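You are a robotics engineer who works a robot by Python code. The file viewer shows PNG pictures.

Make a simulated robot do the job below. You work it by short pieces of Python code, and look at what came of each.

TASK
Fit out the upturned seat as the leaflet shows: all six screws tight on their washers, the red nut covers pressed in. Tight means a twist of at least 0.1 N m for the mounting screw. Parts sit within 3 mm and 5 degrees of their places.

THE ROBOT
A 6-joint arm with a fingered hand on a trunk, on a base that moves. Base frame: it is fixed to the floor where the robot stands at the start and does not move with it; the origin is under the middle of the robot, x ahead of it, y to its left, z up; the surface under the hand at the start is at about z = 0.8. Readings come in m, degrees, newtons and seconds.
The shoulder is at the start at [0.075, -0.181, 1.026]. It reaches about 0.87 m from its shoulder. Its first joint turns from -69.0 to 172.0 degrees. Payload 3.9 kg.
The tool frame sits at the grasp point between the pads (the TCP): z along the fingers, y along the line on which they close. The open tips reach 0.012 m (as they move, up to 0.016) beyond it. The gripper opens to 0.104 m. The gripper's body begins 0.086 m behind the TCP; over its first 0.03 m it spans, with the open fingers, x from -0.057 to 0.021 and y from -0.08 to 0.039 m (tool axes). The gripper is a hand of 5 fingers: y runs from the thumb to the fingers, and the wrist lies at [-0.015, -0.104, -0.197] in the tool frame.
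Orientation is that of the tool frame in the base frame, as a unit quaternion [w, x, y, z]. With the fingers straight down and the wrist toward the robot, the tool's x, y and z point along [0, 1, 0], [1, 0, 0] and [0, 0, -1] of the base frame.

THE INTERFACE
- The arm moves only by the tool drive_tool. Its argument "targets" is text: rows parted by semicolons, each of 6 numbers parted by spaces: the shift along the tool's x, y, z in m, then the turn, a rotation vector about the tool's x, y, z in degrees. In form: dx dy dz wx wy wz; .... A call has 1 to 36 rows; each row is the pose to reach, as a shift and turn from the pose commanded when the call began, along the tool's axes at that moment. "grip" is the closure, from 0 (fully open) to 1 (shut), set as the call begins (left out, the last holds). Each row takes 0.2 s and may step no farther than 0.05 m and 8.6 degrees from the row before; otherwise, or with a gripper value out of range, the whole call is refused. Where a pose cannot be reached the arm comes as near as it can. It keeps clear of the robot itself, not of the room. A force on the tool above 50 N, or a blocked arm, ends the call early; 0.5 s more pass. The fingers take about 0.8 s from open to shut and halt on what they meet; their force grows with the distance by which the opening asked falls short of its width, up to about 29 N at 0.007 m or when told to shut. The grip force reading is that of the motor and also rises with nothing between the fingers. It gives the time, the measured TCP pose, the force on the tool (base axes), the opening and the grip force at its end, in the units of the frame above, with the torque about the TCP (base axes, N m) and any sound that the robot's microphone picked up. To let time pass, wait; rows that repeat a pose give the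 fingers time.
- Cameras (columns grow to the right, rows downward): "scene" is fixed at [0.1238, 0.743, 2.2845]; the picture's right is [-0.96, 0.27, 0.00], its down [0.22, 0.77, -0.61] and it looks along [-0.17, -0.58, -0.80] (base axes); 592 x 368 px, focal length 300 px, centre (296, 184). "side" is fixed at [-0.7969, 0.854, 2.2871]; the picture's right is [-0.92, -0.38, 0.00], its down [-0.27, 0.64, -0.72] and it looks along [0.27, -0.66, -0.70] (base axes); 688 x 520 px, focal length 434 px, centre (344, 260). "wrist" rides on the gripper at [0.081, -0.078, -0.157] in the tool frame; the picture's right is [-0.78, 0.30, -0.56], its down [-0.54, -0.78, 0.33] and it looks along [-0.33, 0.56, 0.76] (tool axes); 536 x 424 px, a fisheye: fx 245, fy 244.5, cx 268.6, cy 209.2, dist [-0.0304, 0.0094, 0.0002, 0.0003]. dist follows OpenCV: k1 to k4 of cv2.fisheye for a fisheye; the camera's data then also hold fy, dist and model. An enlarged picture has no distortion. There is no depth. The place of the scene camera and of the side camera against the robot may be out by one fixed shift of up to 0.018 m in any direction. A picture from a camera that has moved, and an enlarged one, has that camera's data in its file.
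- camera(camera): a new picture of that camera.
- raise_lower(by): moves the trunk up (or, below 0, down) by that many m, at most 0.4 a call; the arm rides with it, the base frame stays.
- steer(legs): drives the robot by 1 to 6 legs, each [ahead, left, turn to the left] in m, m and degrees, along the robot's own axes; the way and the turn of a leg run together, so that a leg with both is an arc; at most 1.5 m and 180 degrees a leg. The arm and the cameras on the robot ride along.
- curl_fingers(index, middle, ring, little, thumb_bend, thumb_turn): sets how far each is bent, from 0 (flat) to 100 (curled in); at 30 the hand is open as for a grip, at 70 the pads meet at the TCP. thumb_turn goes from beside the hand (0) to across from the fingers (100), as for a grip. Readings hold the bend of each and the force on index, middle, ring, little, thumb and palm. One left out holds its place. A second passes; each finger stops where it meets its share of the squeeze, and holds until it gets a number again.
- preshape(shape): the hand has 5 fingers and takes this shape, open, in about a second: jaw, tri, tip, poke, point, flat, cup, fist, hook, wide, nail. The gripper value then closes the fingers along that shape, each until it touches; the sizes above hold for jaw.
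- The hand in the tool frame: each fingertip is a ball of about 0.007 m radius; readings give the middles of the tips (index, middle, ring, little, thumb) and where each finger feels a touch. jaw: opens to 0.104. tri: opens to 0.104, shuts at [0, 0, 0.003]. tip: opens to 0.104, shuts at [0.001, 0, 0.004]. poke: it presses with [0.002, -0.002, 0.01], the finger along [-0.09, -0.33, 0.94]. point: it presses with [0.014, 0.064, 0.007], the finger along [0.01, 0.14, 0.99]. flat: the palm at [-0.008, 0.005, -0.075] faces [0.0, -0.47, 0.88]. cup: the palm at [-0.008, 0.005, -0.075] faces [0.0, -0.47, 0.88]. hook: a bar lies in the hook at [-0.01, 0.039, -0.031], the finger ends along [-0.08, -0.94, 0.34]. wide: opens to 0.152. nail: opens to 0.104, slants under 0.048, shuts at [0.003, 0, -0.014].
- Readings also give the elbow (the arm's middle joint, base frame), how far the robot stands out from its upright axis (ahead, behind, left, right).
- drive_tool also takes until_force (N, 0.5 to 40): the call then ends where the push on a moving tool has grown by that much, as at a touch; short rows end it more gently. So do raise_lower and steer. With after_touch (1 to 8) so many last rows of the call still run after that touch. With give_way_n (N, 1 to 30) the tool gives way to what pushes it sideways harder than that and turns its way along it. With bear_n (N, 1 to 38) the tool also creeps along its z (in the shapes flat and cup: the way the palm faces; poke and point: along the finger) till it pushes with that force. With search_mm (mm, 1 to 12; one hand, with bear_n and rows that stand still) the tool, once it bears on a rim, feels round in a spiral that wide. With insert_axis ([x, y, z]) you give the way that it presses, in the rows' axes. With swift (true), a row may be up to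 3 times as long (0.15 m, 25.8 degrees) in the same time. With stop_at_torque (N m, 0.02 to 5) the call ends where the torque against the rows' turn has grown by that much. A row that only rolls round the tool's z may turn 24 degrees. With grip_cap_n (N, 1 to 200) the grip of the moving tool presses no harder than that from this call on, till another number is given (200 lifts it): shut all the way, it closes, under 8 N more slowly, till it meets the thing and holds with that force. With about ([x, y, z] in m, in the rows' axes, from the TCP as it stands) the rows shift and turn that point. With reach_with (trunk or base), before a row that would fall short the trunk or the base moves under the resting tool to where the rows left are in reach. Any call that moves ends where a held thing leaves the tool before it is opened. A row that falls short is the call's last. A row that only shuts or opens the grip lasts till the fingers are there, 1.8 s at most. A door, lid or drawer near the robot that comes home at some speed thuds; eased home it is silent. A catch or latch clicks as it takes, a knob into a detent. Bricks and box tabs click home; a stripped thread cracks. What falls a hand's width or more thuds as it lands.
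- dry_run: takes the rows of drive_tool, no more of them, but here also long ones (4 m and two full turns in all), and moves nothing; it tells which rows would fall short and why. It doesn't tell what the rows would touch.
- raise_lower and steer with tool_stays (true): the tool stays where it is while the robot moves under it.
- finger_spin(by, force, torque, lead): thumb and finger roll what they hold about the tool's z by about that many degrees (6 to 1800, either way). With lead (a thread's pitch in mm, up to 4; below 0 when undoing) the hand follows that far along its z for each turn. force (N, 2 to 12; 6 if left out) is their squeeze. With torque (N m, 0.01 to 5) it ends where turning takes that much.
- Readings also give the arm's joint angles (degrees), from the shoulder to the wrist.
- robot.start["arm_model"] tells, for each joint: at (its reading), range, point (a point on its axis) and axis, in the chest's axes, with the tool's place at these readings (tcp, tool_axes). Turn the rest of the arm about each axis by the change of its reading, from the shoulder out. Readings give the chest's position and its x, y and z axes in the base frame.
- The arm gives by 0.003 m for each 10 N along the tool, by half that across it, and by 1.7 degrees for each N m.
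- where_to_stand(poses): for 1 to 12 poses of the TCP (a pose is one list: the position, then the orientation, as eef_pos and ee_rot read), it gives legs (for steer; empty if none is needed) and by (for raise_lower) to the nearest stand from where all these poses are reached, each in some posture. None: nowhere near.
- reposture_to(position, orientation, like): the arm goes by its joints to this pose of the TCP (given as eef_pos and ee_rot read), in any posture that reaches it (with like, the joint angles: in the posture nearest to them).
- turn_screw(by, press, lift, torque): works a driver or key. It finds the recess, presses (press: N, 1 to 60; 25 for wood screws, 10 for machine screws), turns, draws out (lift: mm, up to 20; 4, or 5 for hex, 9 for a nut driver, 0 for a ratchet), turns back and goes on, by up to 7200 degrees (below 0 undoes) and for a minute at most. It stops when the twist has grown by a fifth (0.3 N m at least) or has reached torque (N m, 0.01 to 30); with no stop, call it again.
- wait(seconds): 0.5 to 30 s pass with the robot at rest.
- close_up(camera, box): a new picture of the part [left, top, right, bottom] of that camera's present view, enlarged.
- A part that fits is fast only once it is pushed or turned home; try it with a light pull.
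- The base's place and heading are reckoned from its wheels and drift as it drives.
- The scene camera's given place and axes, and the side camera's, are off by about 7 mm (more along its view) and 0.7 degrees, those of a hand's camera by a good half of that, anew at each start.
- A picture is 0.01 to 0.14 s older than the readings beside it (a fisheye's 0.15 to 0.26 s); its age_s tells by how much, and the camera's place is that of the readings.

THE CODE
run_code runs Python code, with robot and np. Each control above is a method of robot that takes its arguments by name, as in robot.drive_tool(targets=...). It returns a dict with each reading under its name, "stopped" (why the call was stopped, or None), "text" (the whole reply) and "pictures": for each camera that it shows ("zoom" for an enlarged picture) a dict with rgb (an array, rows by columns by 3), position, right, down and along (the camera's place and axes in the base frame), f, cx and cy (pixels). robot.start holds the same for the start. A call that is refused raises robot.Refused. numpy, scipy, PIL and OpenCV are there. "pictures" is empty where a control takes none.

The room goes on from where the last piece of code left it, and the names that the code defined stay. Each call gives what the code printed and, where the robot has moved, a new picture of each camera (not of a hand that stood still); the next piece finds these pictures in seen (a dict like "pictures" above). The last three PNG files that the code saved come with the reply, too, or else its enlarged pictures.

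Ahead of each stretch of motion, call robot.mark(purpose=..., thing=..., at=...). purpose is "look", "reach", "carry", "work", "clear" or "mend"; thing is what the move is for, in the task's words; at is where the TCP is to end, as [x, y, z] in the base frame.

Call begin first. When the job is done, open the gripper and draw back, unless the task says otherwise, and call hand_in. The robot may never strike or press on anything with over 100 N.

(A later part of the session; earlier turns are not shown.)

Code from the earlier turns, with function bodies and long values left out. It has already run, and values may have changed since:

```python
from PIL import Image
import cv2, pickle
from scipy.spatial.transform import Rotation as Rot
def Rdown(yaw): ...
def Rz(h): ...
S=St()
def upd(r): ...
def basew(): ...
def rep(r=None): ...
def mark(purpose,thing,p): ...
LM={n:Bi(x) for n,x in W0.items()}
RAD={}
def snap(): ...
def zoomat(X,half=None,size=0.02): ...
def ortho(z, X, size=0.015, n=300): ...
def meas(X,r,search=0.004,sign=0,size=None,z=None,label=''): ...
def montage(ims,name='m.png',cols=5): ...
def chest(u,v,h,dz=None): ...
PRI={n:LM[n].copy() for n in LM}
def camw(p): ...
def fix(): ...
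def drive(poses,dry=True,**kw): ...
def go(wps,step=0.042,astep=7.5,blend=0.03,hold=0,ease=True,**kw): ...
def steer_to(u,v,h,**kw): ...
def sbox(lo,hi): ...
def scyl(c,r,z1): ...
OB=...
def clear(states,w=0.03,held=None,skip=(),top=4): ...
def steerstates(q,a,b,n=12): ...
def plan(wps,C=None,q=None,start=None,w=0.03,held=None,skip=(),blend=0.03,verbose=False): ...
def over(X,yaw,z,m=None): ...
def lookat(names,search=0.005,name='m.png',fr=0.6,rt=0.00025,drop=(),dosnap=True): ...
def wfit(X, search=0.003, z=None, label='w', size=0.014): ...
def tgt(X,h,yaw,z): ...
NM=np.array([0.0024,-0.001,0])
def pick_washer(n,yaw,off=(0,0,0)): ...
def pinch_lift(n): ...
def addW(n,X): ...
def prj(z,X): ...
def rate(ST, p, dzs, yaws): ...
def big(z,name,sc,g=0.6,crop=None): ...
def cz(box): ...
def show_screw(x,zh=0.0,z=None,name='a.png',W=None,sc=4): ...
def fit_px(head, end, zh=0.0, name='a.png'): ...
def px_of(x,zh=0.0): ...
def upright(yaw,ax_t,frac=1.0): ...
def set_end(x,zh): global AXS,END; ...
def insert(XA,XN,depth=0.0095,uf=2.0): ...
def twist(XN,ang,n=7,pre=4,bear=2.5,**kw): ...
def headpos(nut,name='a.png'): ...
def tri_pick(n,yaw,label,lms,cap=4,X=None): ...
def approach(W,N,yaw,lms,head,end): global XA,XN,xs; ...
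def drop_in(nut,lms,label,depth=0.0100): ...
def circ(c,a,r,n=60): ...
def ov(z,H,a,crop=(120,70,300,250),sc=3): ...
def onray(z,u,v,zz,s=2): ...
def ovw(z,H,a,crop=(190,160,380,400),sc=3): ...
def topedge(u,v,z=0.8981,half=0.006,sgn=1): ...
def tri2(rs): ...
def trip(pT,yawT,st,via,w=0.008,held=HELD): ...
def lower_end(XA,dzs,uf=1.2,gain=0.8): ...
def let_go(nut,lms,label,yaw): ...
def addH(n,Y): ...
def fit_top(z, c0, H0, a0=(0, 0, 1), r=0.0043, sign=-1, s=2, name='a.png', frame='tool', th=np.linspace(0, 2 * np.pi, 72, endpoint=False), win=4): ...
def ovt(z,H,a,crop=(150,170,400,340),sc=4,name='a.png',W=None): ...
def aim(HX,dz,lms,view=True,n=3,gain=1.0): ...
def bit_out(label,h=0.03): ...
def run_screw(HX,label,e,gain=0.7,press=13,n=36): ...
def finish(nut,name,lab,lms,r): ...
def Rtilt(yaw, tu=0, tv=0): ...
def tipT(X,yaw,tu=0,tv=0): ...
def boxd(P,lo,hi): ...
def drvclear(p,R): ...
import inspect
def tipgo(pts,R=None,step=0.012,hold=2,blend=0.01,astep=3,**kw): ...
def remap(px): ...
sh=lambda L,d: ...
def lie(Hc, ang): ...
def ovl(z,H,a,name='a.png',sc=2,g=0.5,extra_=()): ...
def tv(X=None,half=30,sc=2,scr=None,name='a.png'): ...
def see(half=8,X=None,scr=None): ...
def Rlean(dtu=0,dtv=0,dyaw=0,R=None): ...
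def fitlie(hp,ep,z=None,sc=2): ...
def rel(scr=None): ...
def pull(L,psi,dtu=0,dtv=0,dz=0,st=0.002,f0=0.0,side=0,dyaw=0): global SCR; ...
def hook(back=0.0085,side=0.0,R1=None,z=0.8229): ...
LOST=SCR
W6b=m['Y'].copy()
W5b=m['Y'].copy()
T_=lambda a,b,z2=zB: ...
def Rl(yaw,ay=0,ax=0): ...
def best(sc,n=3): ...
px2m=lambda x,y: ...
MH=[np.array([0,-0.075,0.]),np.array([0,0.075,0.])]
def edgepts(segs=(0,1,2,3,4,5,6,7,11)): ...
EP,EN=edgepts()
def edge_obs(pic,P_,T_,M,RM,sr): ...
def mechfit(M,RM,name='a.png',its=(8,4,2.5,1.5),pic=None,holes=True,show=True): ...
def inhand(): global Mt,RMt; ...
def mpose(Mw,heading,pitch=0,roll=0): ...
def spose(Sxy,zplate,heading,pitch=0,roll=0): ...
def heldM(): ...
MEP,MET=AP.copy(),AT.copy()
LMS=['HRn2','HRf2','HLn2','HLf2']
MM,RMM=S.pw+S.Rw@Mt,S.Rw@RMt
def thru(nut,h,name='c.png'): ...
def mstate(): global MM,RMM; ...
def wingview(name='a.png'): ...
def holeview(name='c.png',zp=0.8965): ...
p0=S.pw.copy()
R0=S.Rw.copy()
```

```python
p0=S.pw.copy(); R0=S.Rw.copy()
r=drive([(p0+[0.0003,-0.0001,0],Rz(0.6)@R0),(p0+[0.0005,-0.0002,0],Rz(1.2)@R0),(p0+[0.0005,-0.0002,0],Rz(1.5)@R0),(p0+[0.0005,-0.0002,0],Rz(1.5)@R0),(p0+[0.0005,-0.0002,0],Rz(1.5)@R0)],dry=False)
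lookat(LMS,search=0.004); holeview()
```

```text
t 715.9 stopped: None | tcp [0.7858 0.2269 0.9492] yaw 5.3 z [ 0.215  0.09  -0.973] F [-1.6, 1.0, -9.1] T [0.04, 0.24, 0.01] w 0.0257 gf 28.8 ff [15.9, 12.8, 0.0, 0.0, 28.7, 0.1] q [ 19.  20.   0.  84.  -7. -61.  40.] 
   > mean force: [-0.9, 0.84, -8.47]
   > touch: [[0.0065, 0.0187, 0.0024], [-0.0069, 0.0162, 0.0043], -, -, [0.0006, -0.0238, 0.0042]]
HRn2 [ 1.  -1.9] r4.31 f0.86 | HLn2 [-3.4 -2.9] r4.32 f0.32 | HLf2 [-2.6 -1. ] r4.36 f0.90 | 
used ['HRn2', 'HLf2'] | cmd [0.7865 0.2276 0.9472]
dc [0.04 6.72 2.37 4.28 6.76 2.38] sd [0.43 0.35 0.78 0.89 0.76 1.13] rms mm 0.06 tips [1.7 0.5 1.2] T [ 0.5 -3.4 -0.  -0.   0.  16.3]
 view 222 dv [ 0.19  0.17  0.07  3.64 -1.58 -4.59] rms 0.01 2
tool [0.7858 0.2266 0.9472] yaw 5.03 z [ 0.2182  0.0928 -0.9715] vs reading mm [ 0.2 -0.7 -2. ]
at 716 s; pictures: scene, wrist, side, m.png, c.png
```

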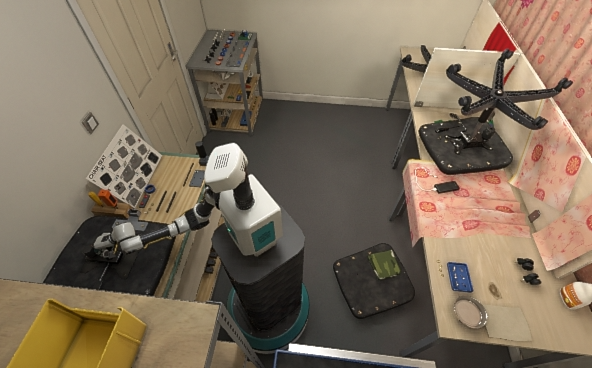

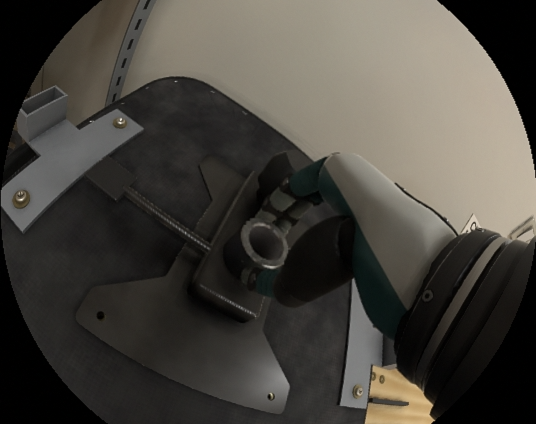

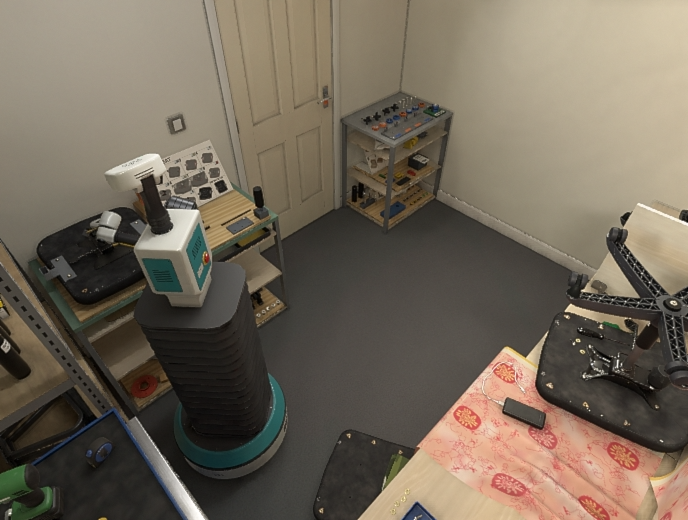

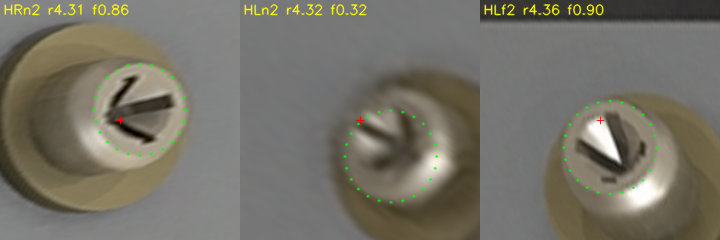

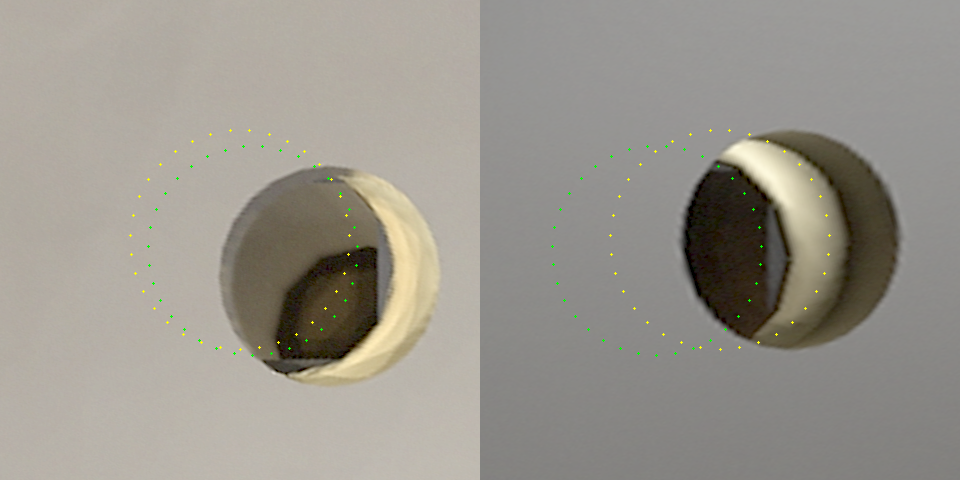

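```python
p0=S.pw.copy(); R0=S.Rw.copy()
r=drive([(p0+[-0.0001,0.0002,0],Rz(-0.3)@R0),(p0+[-0.0002,0.0005,0],Rz(-0.6)@R0)]+[(p0+[-0.0002,0.0006,0],Rz(-0.8)@R0)]*3,dry=False)
lookat(LMS,search=0.004); holeview()
```

```text
t 717.0 stopped: None | tcp [0.7853 0.2286 0.9474] yaw 4.6 z [ 0.215  0.084 -0.973] F [-0.1, -1.0, -9.0] T [0.0, 0.24, 0.05] w 0.0257 gf 29.2 ff [16.5, 12.9, 0.0, 0.0, 27.7, 0.1] q [ 20.  20.   0.  84.  -8. -61.  40.] 
   > mean force: [-0.44, -0.13, -8.47]
   > touch: [[0.0076, 0.0189, 0.0028], [-0.0071, 0.0156, 0.0034], -, -, [0.0003, -0.023, 0.0039]]
HRn2 [-1.1 -1.4] r4.33 f0.89 | HLn2 [-2.2 -1. ] r4.38 f0.25 | HLf2 [0.4 0.5] r4.45 f0.88 | 
used ['HRn2', 'HLf2'] | cmd [0.7856 0.2272 0.9472]
dc [0.04 6.72 2.38 4.28 6.76 2.39] sd [0.43 0.35 0.78 0.89 0.76 1.13] rms mm 0.06 tips [1.7 0.5 1.2] T [ 0.6 -3.2 -0.  -0.   0.  16.5]
 view 223 dv [ 0.75  0.01 -0.85 -0.04 -0.1   1.5 ] rms 0.01 2
tool [0.7865 0.2286 0.9474] yaw 4.66 z [ 0.2155  0.0868 -0.9726] vs reading mm [ 1.1 -0.2  0. ]
at 717 s; pictures: scene, wrist, side, m.png, c.png
```

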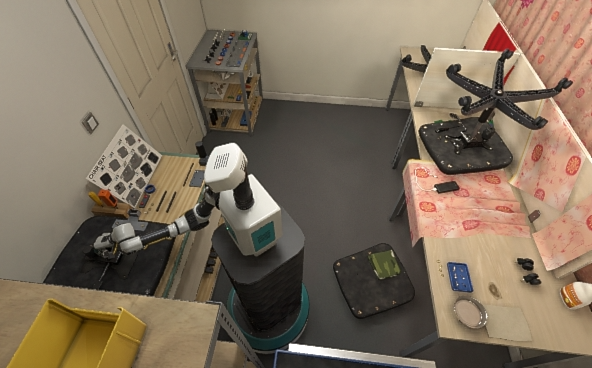

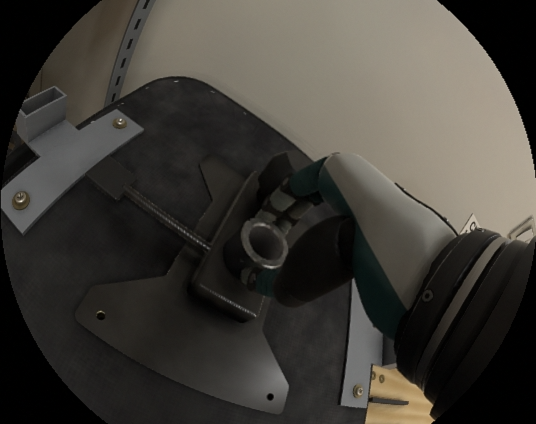

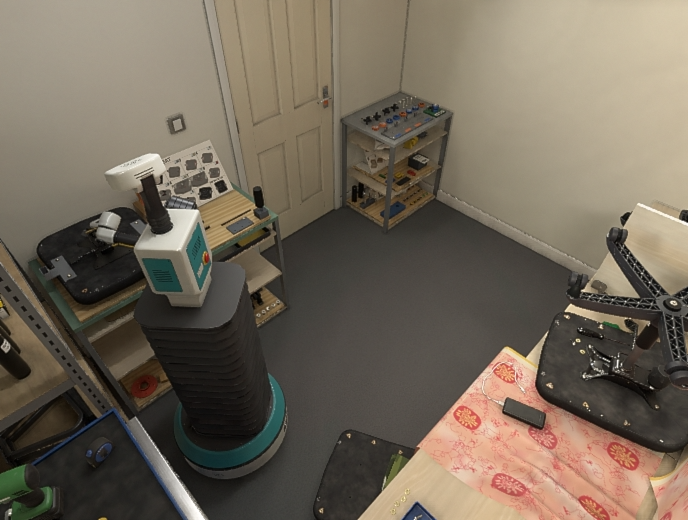

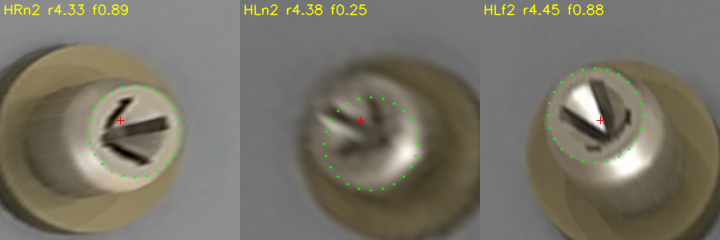

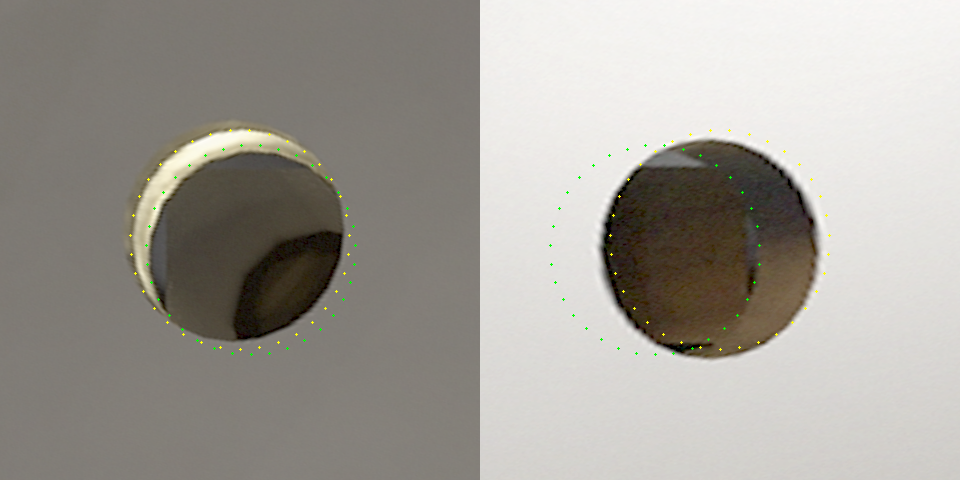

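```python
p0=S.pw.copy(); R0=S.Rw.copy()
r=drive([(p0-[0,0,0.0015],R0),(p0-[0,0,0.003],R0),(p0-[0,0,0.003],R0)],dry=False)
mark('clear','mechanism',p0+[0,0,0.07])
r=drive([(p0-[0,0,0.0005],R0)],dry=False,grip=0.50)
r=go([(p0+[0,0.001,0.035],R0),(p0+[-0.005,-0.005,0.07],Rl(3,0,-6))],step=0.025,blend=0.01,hold=2)
LMS=['HRn2','HRf2','HLn2','HLf2','CL','CR']; lookat(LMS,search=0.004); holeview()
ims=[]
for n in ('ML_near','MR_near'):
    m=meas(np.r_[LM[n][:2],0.8965],0.00365,0.002); print(n,(m['Y']-LM[n])*1000,m['r'],m['fr']); ims.append(m['im'])
montage(ims,'b.png')
```

```text
t 717.7 stopped: None | tcp [0.7854 0.2288 0.9472] yaw 4.6 z [ 0.218  0.085 -0.972] F [1.3, 0.4, -5.0] T [0.06, 0.22, 0.05] w 0.0259 gf 28.4 ff [16.7, 13.0, 0.0, 0.0, 28.0, 0.1] q [ 20.  20.   0.  84.  -9. -61.  40.] 
   > touch: [[0.007, 0.019, 0.0029], [-0.0074, 0.0166, 0.0025], -, -, [0.0012, -0.0217, 0.0036]]
t 719.2 stopped: None | tcp [0.786  0.2282 0.9455] yaw 4.4 z [ 0.216  0.085 -0.973] F [-0.6, -0.1, 0.3] T [0.03, 0.01, -0.03] w 0.0528 gf 0.0 ff [0.1, 0.1, 0.0, 0.1, 0.0, 0.0] q [ 20.  20.   0.  83.  -8. -60.  40.] 
t 720.7 stopped: None | tcp [0.7803 0.2232 1.0175] yaw 2.7 z [ 0.106  0.007 -0.994] F [0.1, -0.5, -0.5] T [-0.04, 0.0, 0.02] w 0.0529 gf 0.1 ff [0.0, 0.0, 0.0, 0.0, 0.0, 0.0] q [ 28.  21.   0.  88.  -5. -81.  35.] 
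   > mean force: [-0.16, -0.12, -0.19]
HRn2 [-1.4 -2.1] r4.39 f0.75 | HLn2 [0.6 0.1] r4.38 f0.49 | HLf2 [-0.4 -0.7] r4.43 f0.93 | 
used ['HRn2', 'HLf2'] | cmd [0.7815 0.2236 1.0174]
dc [0.05 6.71 2.35 4.3  6.76 2.37] sd [0.43 0.35 0.78 0.89 0.76 1.13] rms mm 0.06 tips [1.7 0.5 1.2] T [ 0.8 -3.2  0.  -0.  -0.  16.8]
 view 224 dv [ 0.79  0.4  -0.58  1.59 -1.22  1.14] rms 0.01 2
tool [0.7821 0.2241 1.0175] yaw 2.74 z [ 0.1072  0.0133 -0.9942] vs reading mm [ 1.8  0.6 -0. ]
ML_near [0.9585 1.9281 3.1508] 0.003619285142134955 0.8611111111111112
MR_near [-0.0887  1.3241  3.1835] 0.003644059773673955 1.0
at 721 s; pictures: scene, wrist, side, m.png, c.png, b.png
```

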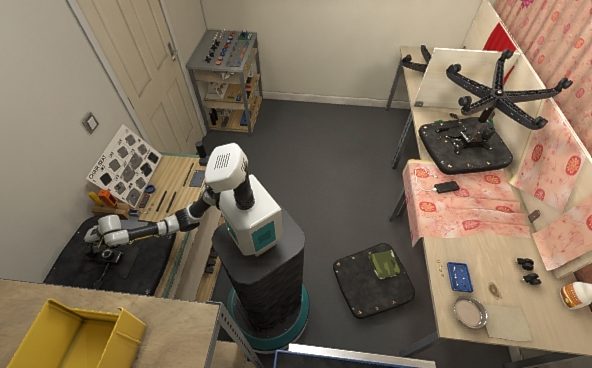

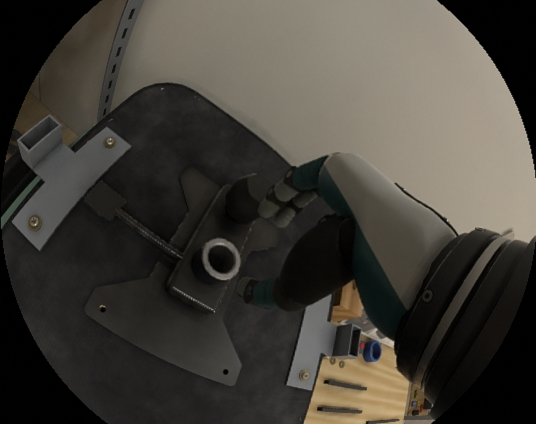

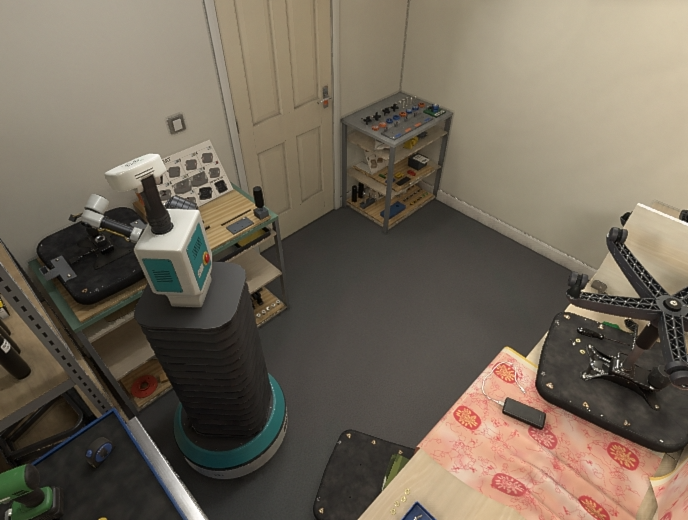

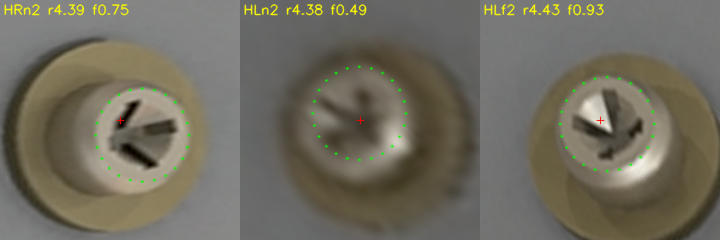

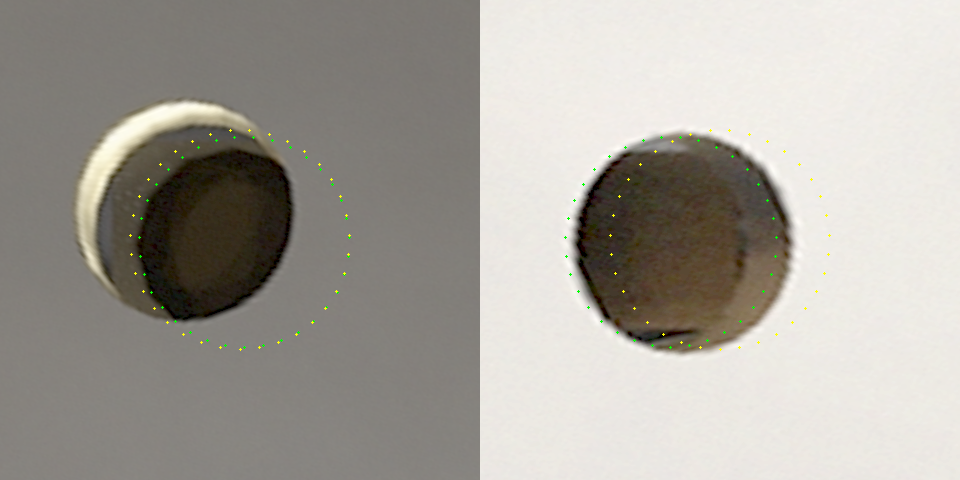

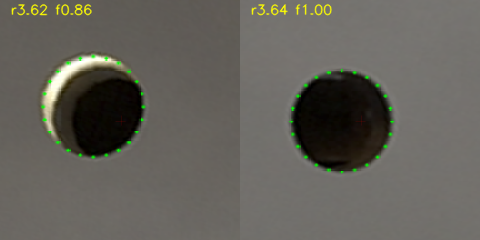

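```python
for n in ('MR_near','ML_near','MR_far','ML_far'): RAD.pop(n,None)
for n,k,d in (('hML','ML_near',(0.00047,0.00023)),('hMR','MR_near',(-0.00025,0.0003))):
    LM[n]=np.r_[LM[k][:2]+d,0.8965]; PRI[n]=LM[n].copy(); RAD[n]=0.00365
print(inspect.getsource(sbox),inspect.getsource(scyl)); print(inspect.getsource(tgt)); print(NM)
ST=np.array([(u,v,h) for u in (-0.02,0.03,0.07,0.11,0.15) for v in (0.06,0.12,0.17) for h in range(5,71,5)],float); ST=np.r_[ST,[basew()]]
pk=rate(ST,(0.768,-0.13,0.808),[0,0.05,0.15],[-60,-45,-30]); ys=[-45,-30,-15,0,15,30,45,60,75]
pr_=rate(ST,(0.686,0.157,0.891),[0,0.05,0.07],ys); pl_=rate(ST,(0.686,0.307,0.891),[0,0.05,0.07],ys)
for j,y in enumerate([-60,-45,-30]): print('pick',y,best(pk[:,j]))
for j,y in enumerate(ys): print(y,'R',best(pr_[:,j],1),'L',best(pl_[:,j],1),'pick+R',best(np.minimum(pk[:,1],pr_[:,j]),1)[0],'pick+L',best(np.minimum(pk[:,1],pl_[:,j]),1)[0])
```

```text
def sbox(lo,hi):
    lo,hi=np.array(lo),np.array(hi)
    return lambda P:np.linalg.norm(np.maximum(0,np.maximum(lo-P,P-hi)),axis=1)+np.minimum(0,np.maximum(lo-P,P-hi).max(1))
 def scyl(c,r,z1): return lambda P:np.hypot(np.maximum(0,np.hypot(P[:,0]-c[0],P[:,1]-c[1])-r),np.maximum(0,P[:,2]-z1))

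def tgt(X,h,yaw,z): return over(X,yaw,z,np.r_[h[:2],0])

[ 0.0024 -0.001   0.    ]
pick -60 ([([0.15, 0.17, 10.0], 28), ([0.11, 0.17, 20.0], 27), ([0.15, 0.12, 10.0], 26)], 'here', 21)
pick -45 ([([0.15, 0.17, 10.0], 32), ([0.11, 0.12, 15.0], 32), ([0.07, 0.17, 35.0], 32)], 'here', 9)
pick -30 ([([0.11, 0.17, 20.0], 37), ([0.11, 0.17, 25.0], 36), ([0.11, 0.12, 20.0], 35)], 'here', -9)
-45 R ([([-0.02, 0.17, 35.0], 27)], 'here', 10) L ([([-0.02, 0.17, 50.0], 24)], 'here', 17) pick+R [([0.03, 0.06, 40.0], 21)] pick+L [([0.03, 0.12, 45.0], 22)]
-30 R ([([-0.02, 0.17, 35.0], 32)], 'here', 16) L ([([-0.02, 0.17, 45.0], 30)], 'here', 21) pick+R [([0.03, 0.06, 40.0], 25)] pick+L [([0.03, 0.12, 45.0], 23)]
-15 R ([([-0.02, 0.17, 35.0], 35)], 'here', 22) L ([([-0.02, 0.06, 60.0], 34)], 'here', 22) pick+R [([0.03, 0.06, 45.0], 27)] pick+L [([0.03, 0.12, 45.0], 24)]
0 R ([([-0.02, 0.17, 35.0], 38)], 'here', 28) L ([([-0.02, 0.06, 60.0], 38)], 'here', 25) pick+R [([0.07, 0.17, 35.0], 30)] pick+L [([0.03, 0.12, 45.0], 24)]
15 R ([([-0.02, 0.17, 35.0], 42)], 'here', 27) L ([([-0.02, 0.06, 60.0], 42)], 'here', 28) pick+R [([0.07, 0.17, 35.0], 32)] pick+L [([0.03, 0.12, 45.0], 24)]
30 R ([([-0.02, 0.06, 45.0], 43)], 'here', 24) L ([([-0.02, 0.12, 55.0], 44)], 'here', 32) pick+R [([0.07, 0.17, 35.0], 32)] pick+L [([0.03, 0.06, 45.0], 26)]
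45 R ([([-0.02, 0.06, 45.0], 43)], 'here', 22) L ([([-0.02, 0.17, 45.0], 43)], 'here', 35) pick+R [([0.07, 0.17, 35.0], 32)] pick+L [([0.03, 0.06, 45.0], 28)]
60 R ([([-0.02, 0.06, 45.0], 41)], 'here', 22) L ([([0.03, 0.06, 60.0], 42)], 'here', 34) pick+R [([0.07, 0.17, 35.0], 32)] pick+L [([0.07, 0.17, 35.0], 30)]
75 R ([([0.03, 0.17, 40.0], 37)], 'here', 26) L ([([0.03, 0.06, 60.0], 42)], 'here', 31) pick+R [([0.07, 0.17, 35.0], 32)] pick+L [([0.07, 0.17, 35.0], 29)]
at 721 s; pictures: none, as the robot has not moved
```

```python
OB['mbox']=sbox((0.741,0.202,0.89),(0.899,0.262,0.922)); OB['sock']=scyl((0.785,0.232),0.021,0.953); OB['knob']=scyl((0.869,0.232),0.028,0.98); OB['lever']=sbox((0.762,0.26,0.905),(0.796,0.40,0.92))
OB['rail']=sbox((0.717,-0.19,0.8),(0.727,-0.095,0.8285)); OB['covh']=sbox((0.799,-0.21,0.8),(0.838,-0.11,0.826)); OB['cov1']=scyl((0.8185,-0.133),0.009,0.835); OB['cov2']=scyl((0.8185,-0.183),0.009,0.835)
addW('w5b',W5b); addW('w6b',W6b)
stW=(0.07,0.17,35); ss=steerstates(S.q,basew(),stW); print(clear(ss,0.027)); pe,Re=ss[-1][0],ss[-1][1]; print(pe)
shape0=S.r['shape']; S.r['shape']='nail'
ph=over(W5b,-45,0.8145-0.0072+0.022)
wA=[(np.array([0.775,0.02,1.0]),-28),(np.array([0.772,-0.115,0.94]),-45),(ph,-45)]
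print(plan(wA+[(over(W5b,-45,0.8073),-45)],C=chest(*stW),q=S.q,start=(pe,Re),w=0.014,skip=('table',))); qA=S.planq.copy()
for nm,yw in (('hML',60),('hMR',25)):
    wB=[(np.array([0.765,-0.125,0.93]),-42),(np.array([0.73,0.03,0.965]),-10 if yw<40 else 0),(over(LM[nm],yw,0.95)+[0,-0.02,0],yw),(over(LM[nm],yw,0.893),yw)]
    print(nm,plan(wB,C=chest(*stW),q=qA,start=(ph,Rdown(-45)),w=0.014,skip=('seat',)))
S.r['shape']=shape0
```

```text
knob 0.044(tip@0), sock 0.058(tip@0), mbox 0.085(tip@0), lever 0.098(tip@0)
[0.7774 0.1294 1.0213]
n 12 margin 27 err 0.0001 elbow_z 1.07 maxdq 8 det -32..-20 q [ 18.  35.   0.  46.  -2. -55.  72.]
    covh 0.004(hand3@11), cov2 0.006(hand3@11), rail 0.006(hand5@11), tubeR 0.013(hand12@11)
hML n 19 margin 30 err 0.0002 elbow_z 1.05 maxdq 12 det -37..-20 q [ 30.   7.   0.  74.  24. -71. -28.]
    lever 0.022(hand6@18), mbox 0.027(hand6@18), tubeR 0.028(tip@5), covh 0.031(tip@0)
hMR n 14 margin 35 err 0.0002 elbow_z 1.03 maxdq 12 det -28..-20 q [ 11.  20.   0.  94.  13. -69.  12.]
    mbox 0.021(hand3@13), tubeR 0.030(tip@4), covh 0.032(tip@0), rail 0.034(tip@0)
at 721 s; pictures: none, as the robot has not moved
```

```python
mark('reach','washer for the mechanism',over(W5b,-45,0.8073))
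r=upd(robot.preshape(shape='nail')); rep()
steer_to(*stW)
r=go(wA,hold=2,grip=0.79)
LMP=['w5b','w6b','HRn2','HRf2','p1','p2']; lookat(LMP,search=0.005)
m=wfit(LM['w5b']); print(m['Y'],m['fr'],'in tool',S.Rw.T@(m['Y']-S.pw)); montage([m['im']],'w.png')
```

```text
t 721.6 stopped: None | tcp [0.7805 0.2238 1.0174] yaw 2.8 z [ 0.107  0.008 -0.994] F [0.5, 0.2, -0.4] T [-0.03, 0.02, 0.01] w 0.0984 gf 0.1 ff [0.1, 0.0, 0.0, 0.0, 0.0, 0.1] q [ 28.  21.   0.  88.  -5. -81.  35.] 
t 722.5 stopped: None | tcp [0.7818 0.1332 1.0171] yaw -4.5 z [ 0.107 -0.001 -0.994] F [0.4, -1.3, 0.4] T [0.03, -0.02, -0.02] w 0.0985 gf 0.1 ff [0.1, 0.0, 0.0, 0.0, 0.0, 0.0] q [ 28.  21.   0.  88.  -5. -81.  35.] 
base [ 0.0737  0.1698 34.8037]
t 725.8 stopped: None | tcp [ 0.7666 -0.1451  0.8302] yaw -45.1 z [ 0.003 -0.001 -1.   ] F [0.1, -0.3, 0.1] T [-0.02, 0.0, -0.03] w 0.0213 gf 0.0 ff [0.0, 0.0, 0.0, 0.0, 0.0, 0.0] q [ 14.  38.   0.  57.   2. -61.  73.] 
   > mean force: [0.07, -0.05, -0.35]
w6b [-0.3  1. ] r9.02 f1.00 | 
used ['w6b'] | cmd [ 0.767  -0.1464  0.8293]
dc [0.05 6.71 2.35 4.3  6.76 2.37] sd [0.43 0.35 0.78 0.89 0.76 1.13] rms mm 0.06 tips [1.7 0.5 1.2] T [ 0.8 -3.2  0.   0.  -0.  16.6]
 view 225 dv [ 0. -0.  0. -0. -0.  0.] rms 0.00 1
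tool [ 0.7686 -0.1463  0.8293] yaw -45.03 z [ 0.0049  0.0002 -1.    ] vs reading mm [ 2.  -1.  -0.9]
[ 0.7675 -0.1442  0.8161] 0.4444444444444444 in tool [ 0.0007 -0.0023  0.0132]
at 726 s; pictures: scene, wrist, side, m.png, w.png
```

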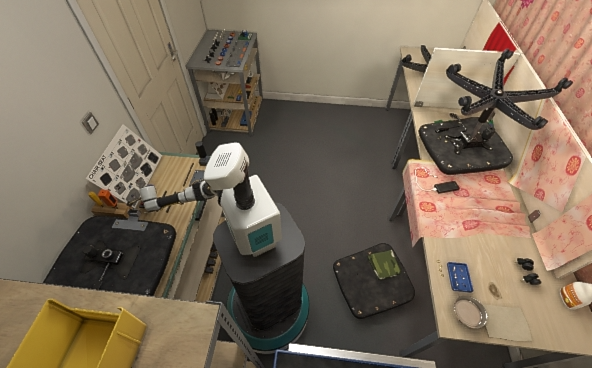

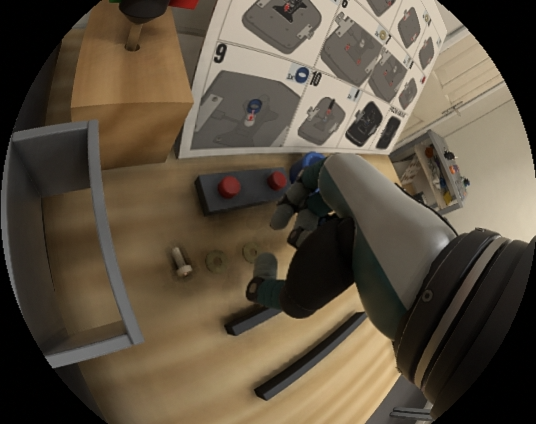

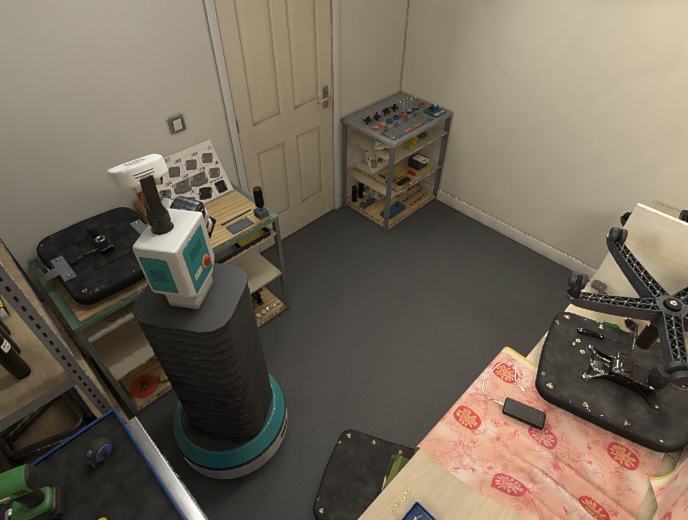

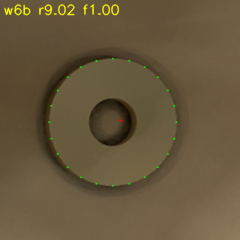

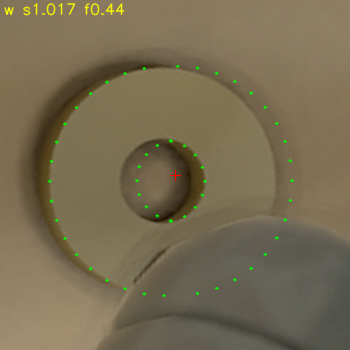

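```python
m=meas(LM['w5b'],0.009,0.003); print(m['Y'],m['r'],m['fr']); Image.fromarray(m['im']).save('b.png')
S.zscr=[zoomat(LOST[0],half=25)]; ovl(S.zscr[0],*LOST,name='c.png')
if m['fr']>0.55 and abs(m['r']-0.009)<0.0004:
    LM['w5b']=m['Y'].copy(); PRI['w5b']=m['Y'].copy()
    ok=pick_washer('w5b',-45); print(ok)
```

```text
[ 0.7675 -0.143   0.8161] 0.00904386747689669 0.75
t 726.7 stopped: None | tcp [ 0.7656 -0.1442  0.8109] yaw -45.2 z [-0.01   0.001 -1.   ] F [-0.6, -0.2, -0.1] T [0.0, -0.03, 0.01] w 0.0213 gf 0.0 ff [0.0, 0.1, 0.0, 0.0, 0.0, 0.0] q [ 16.  36.   0.  51.  -0. -58.  73.] 
t 728.1 stopped: None | tcp [ 0.7664 -0.1456  0.8085] yaw -45.1 z [-0.003  0.001 -1.   ] F [-1.6, 0.1, 2.9] T [-0.02, -0.05, -0.03] w 0.0219 gf 0.1 ff [3.3, 0.0, 0.1, 0.0, 0.2, 0.1] q [ 16.  36.   0.  50.  -1. -57.  73.] 
   > mean force: [-0.59, -0.26, 1.57]
   > touch: [[0.0055, 0.0149, -0.0068], -, -, -, -]
only one nail stands
False
at 728 s; pictures: scene, wrist, side, b.png, c.png, a.png
```

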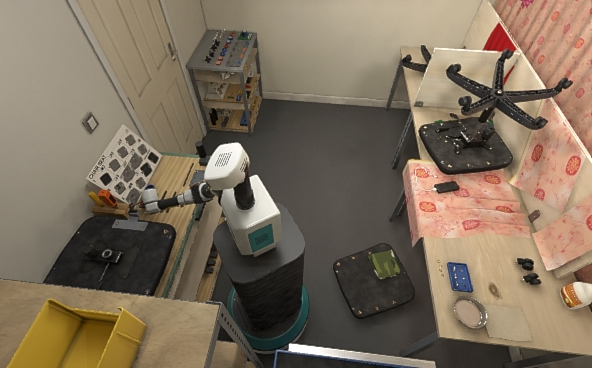

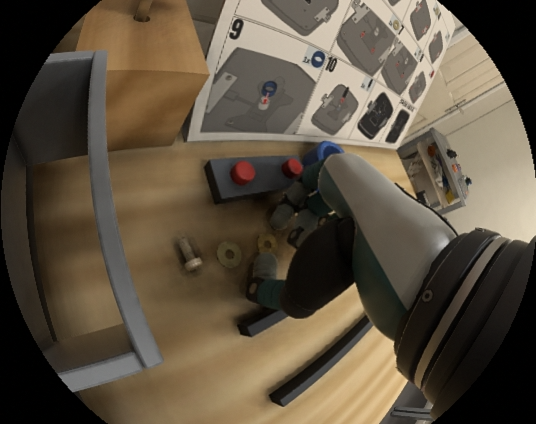

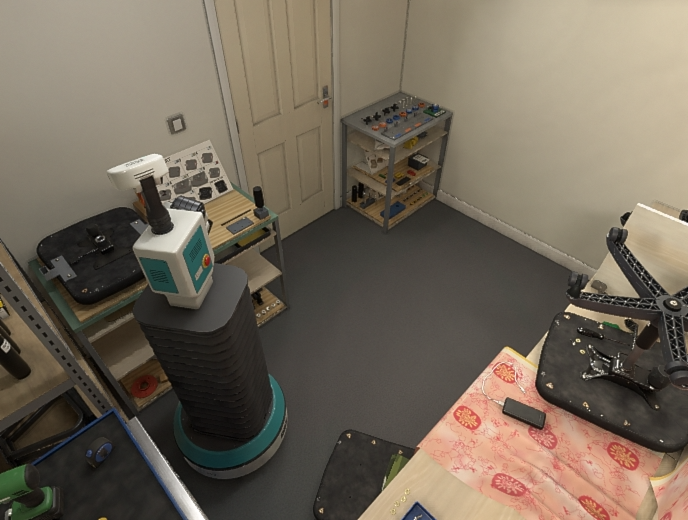

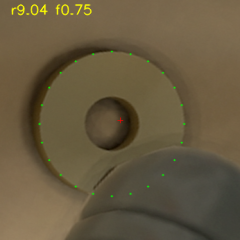

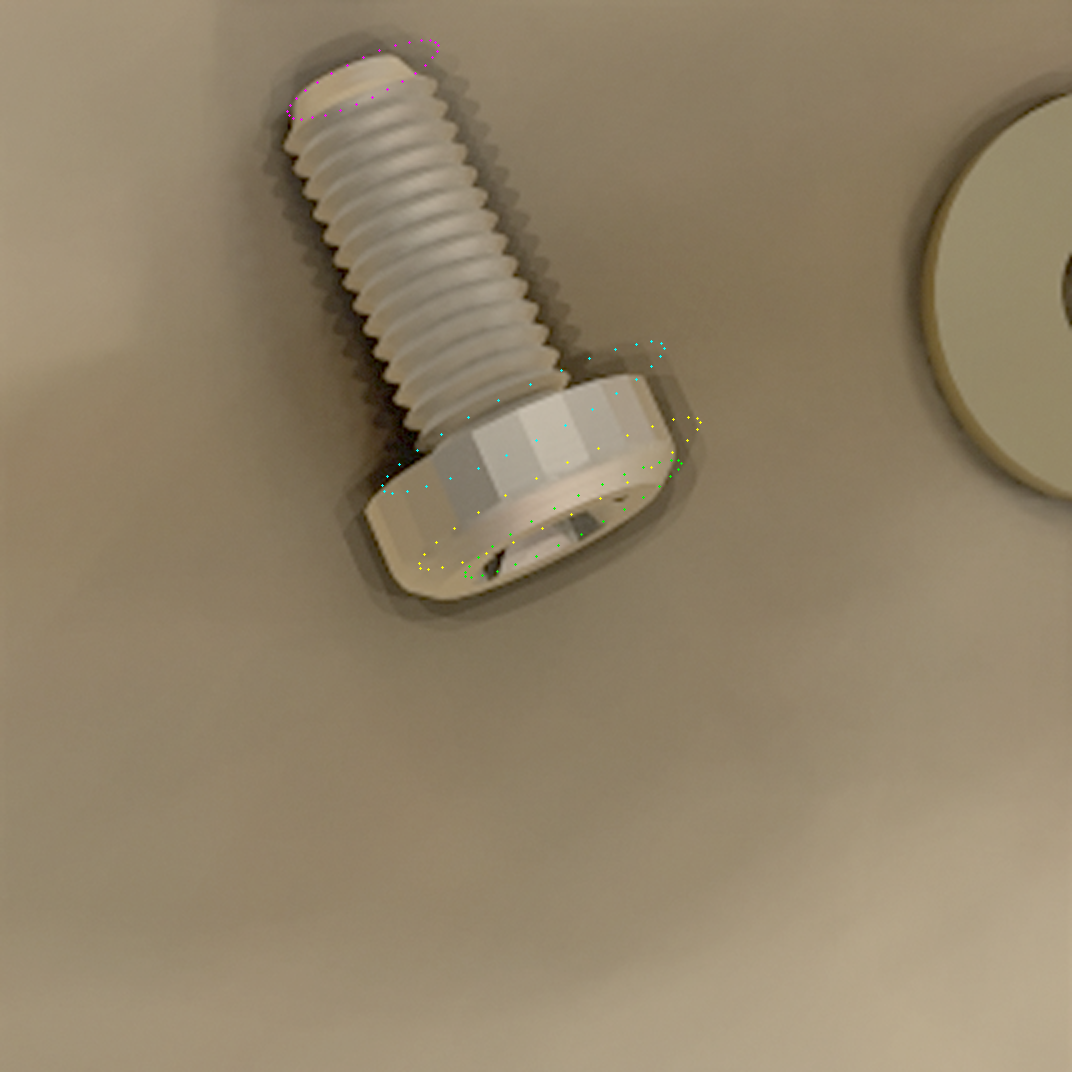

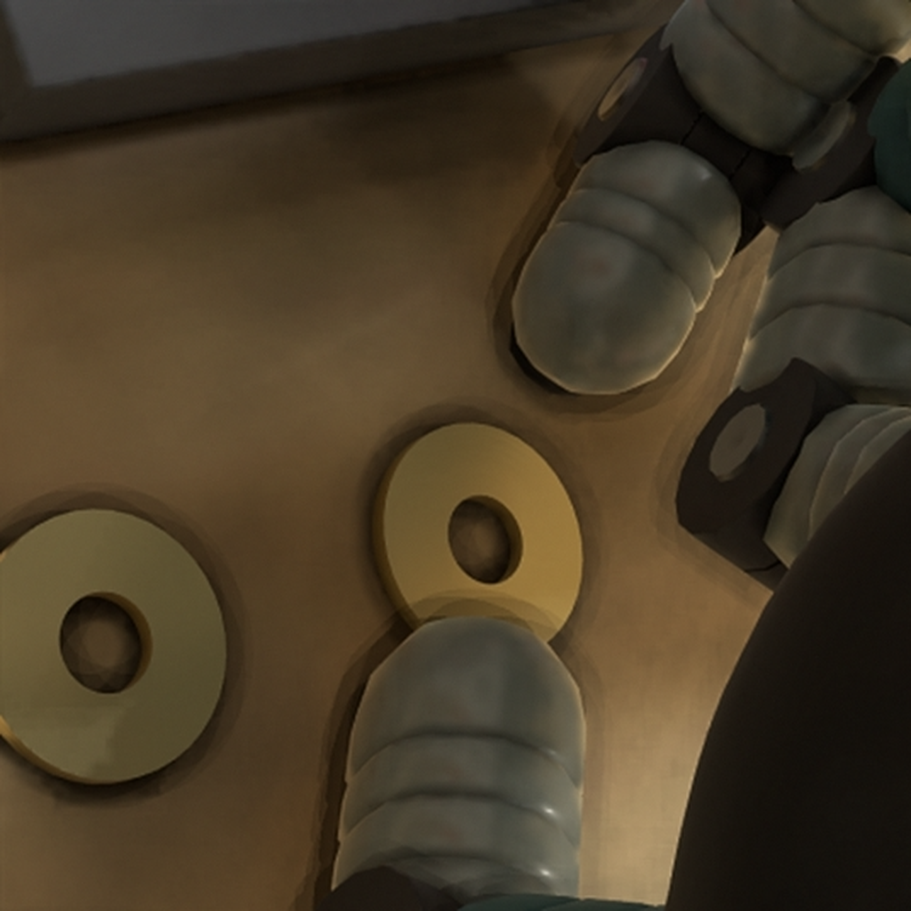

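```python
c_=S.pw+S.Rw@np.array([0.0055,0.0149,-0.0068]); R1=S.Rw@Rot.from_rotvec(np.radians([-1.2,0,0])).as_matrix(); p1=c_-R1@np.array([0.0055,0.0149,-0.0068])
print('thumb moves',((p1+R1@[0,-0.016,-0.007])-(S.pw+S.Rw@[0,-0.016,-0.007]))*1000)
r=drive([(p1,R1)]*4,dry=False,bear_n=3); ff=r['finger forces']
if min(ff[0],ff[4])>=0.3: print(pinch_lift('w5b'))
```

```text
thumb moves [ 0.     -0.0015 -0.6472]
t 729.3 stopped: None | tcp [ 0.7665 -0.1456  0.8086] yaw -45.2 z [ 0.008 -0.019 -1.   ] F [-0.7, -0.6, 2.7] T [0.01, 0.0, 0.0] w 0.0222 gf 0.0 ff [2.4, 0.0, 0.0, 0.1, 0.2, 0.0] q [ 16.  36.   0.  51.  -3. -57.  74.] 
   > mean force: [-0.5, -0.93, 3.49]
   > touch: [[0.0063, 0.0142, -0.0068], -, -, -, -]
at 729 s; pictures: scene, wrist, side
```

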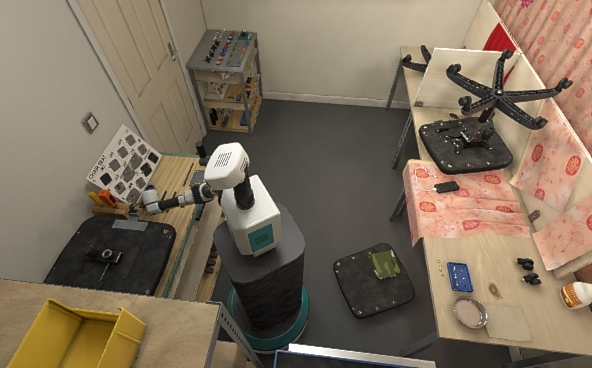

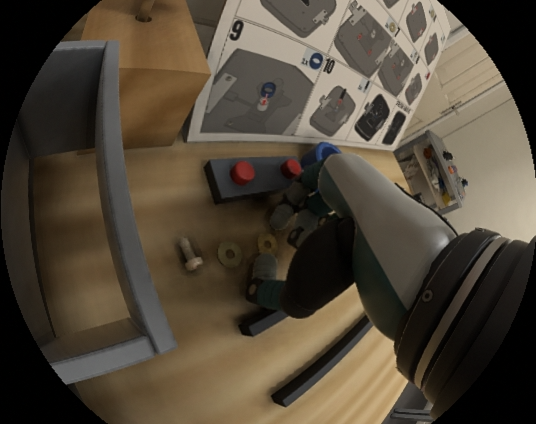

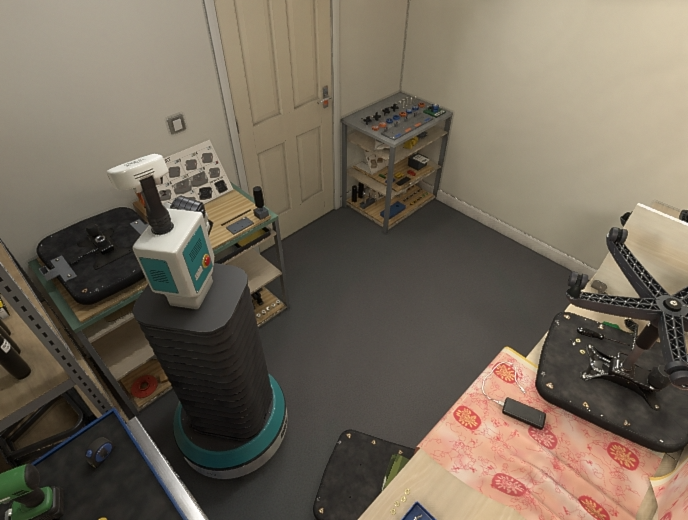

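```python
ft=np.array(S.r['fingertips']); print(ft); print([(S.pw+S.Rw@f).round(4) for f in ft[[0,4]]])
snap(); z=cz([235,205,305,290]); big(z,'a.png',2,0.5)
```

```text
[[ 0.0024  0.0181 -0.0143]
 [-0.0086 -0.0043 -0.0468]
 [-0.0246 -0.0074 -0.0547]
 [-0.0364 -0.0081 -0.0613]
 [ 0.0029 -0.0184 -0.015 ]]
[array([ 0.7809, -0.1564,  0.8232]), array([ 0.7555, -0.1302,  0.8232])]
at 729 s; pictures: a.png
```

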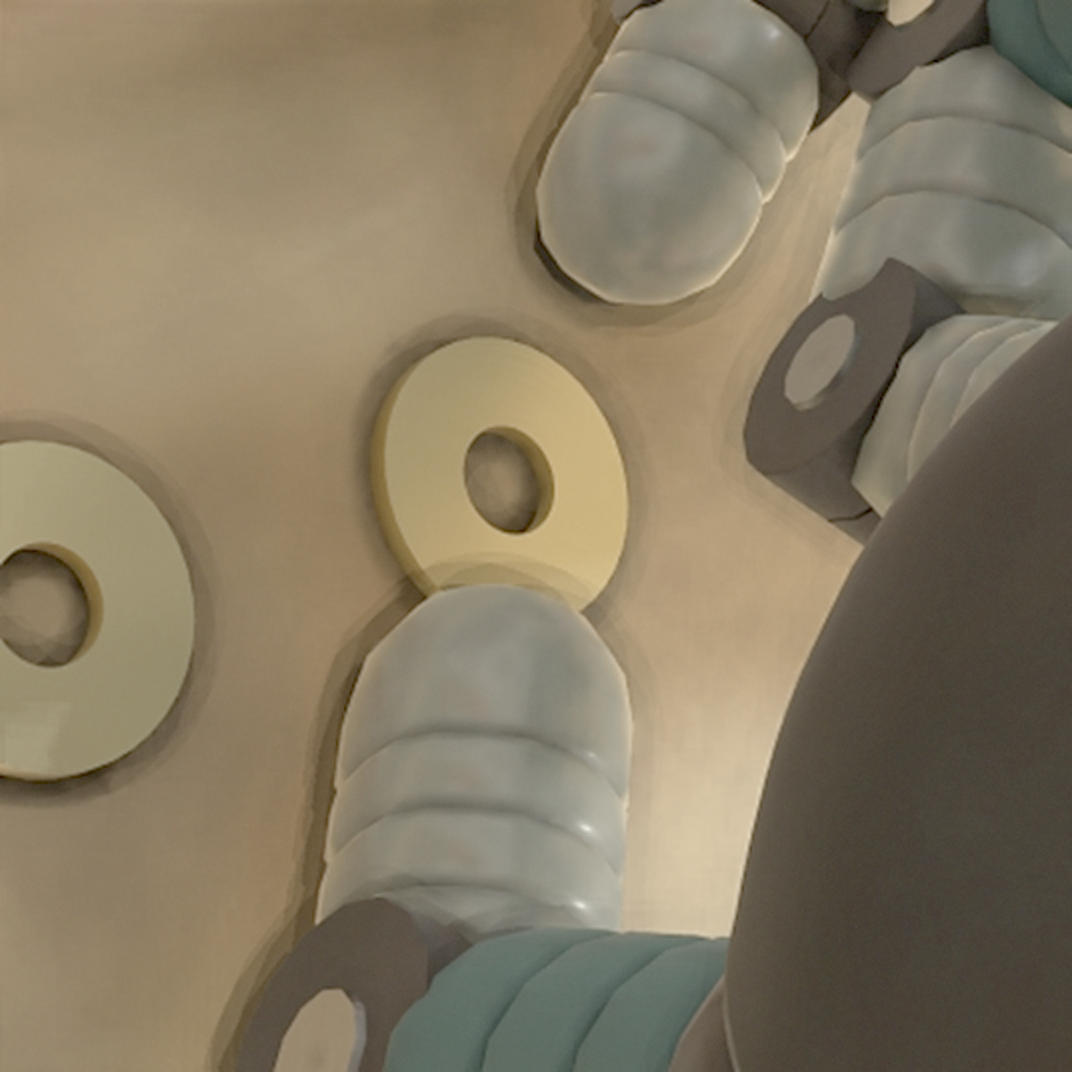

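```python
print(pinch_lift('w5b')); fix()
def washer_in_hand(z0=-0.0087):
    m=meas(S.pw+S.Rw@np.array([0.0025,-0.001,z0]),0.0032,0.003); m2=meas(m['Y'],0.009,0.0012); h=S.Rw.T@(m['Y']-S.pw)
    print('washer in hand',(h*1000).round(2),'r %.2f f %.2f'%(m['r']*1000,m['fr']),'outer',((S.Rw.T@(m2['Y']-S.pw))*1000).round(2),'r %.2f f %.2f'%(m2['r']*1000,m2['fr'])); montage([m['im'],m2['im']],'w.png'); return h
h=washer_in_hand()
```

```text
t 730.3 stopped: None | tcp [ 0.7665 -0.1455  0.808 ] yaw -45.2 z [ 0.008 -0.019 -1.   ] F [-0.5, 0.1, 4.0] T [0.0, -0.04, 0.03] w 0.0141 gf 5.1 ff [5.2, 0.0, 0.0, 0.0, 3.7, 0.1] q [ 16.  36.   0.  50.  -3. -57.  74.] 
   > touch: [[0.0029, 0.0111, -0.0073], -, -, -, [0.0023, -0.0111, -0.0077]]
t 731.6 stopped: None | tcp [ 0.765  -0.1453  0.8343] yaw -45.2 z [ 0.008 -0.019 -1.   ] F [0.7, 0.0, -0.3] T [0.02, -0.02, 0.03] w 0.0114 gf 2.7 ff [3.4, 0.0, 0.0, 0.0, 3.3, 0.0] q [ 13.  38.   0.  58.   0. -63.  74.] 
   > touch: [[0.0003, 0.0071, -0.0067], -, -, -, [0.0007, -0.0106, -0.0072]]
True
tool [ 0.7664 -0.1453  0.8334] yaw -45.13 z [ 0.0087 -0.0197 -0.9998] vs reading mm [ 1.3  0.  -0.9]
washer in hand [ 3.07 -2.12 -8.73] r 3.40 f 0.76 outer [ 3.1  -2.13 -8.73] r 8.97 f 0.64
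at 732 s; pictures: scene, wrist, side, a.png, w.png
```

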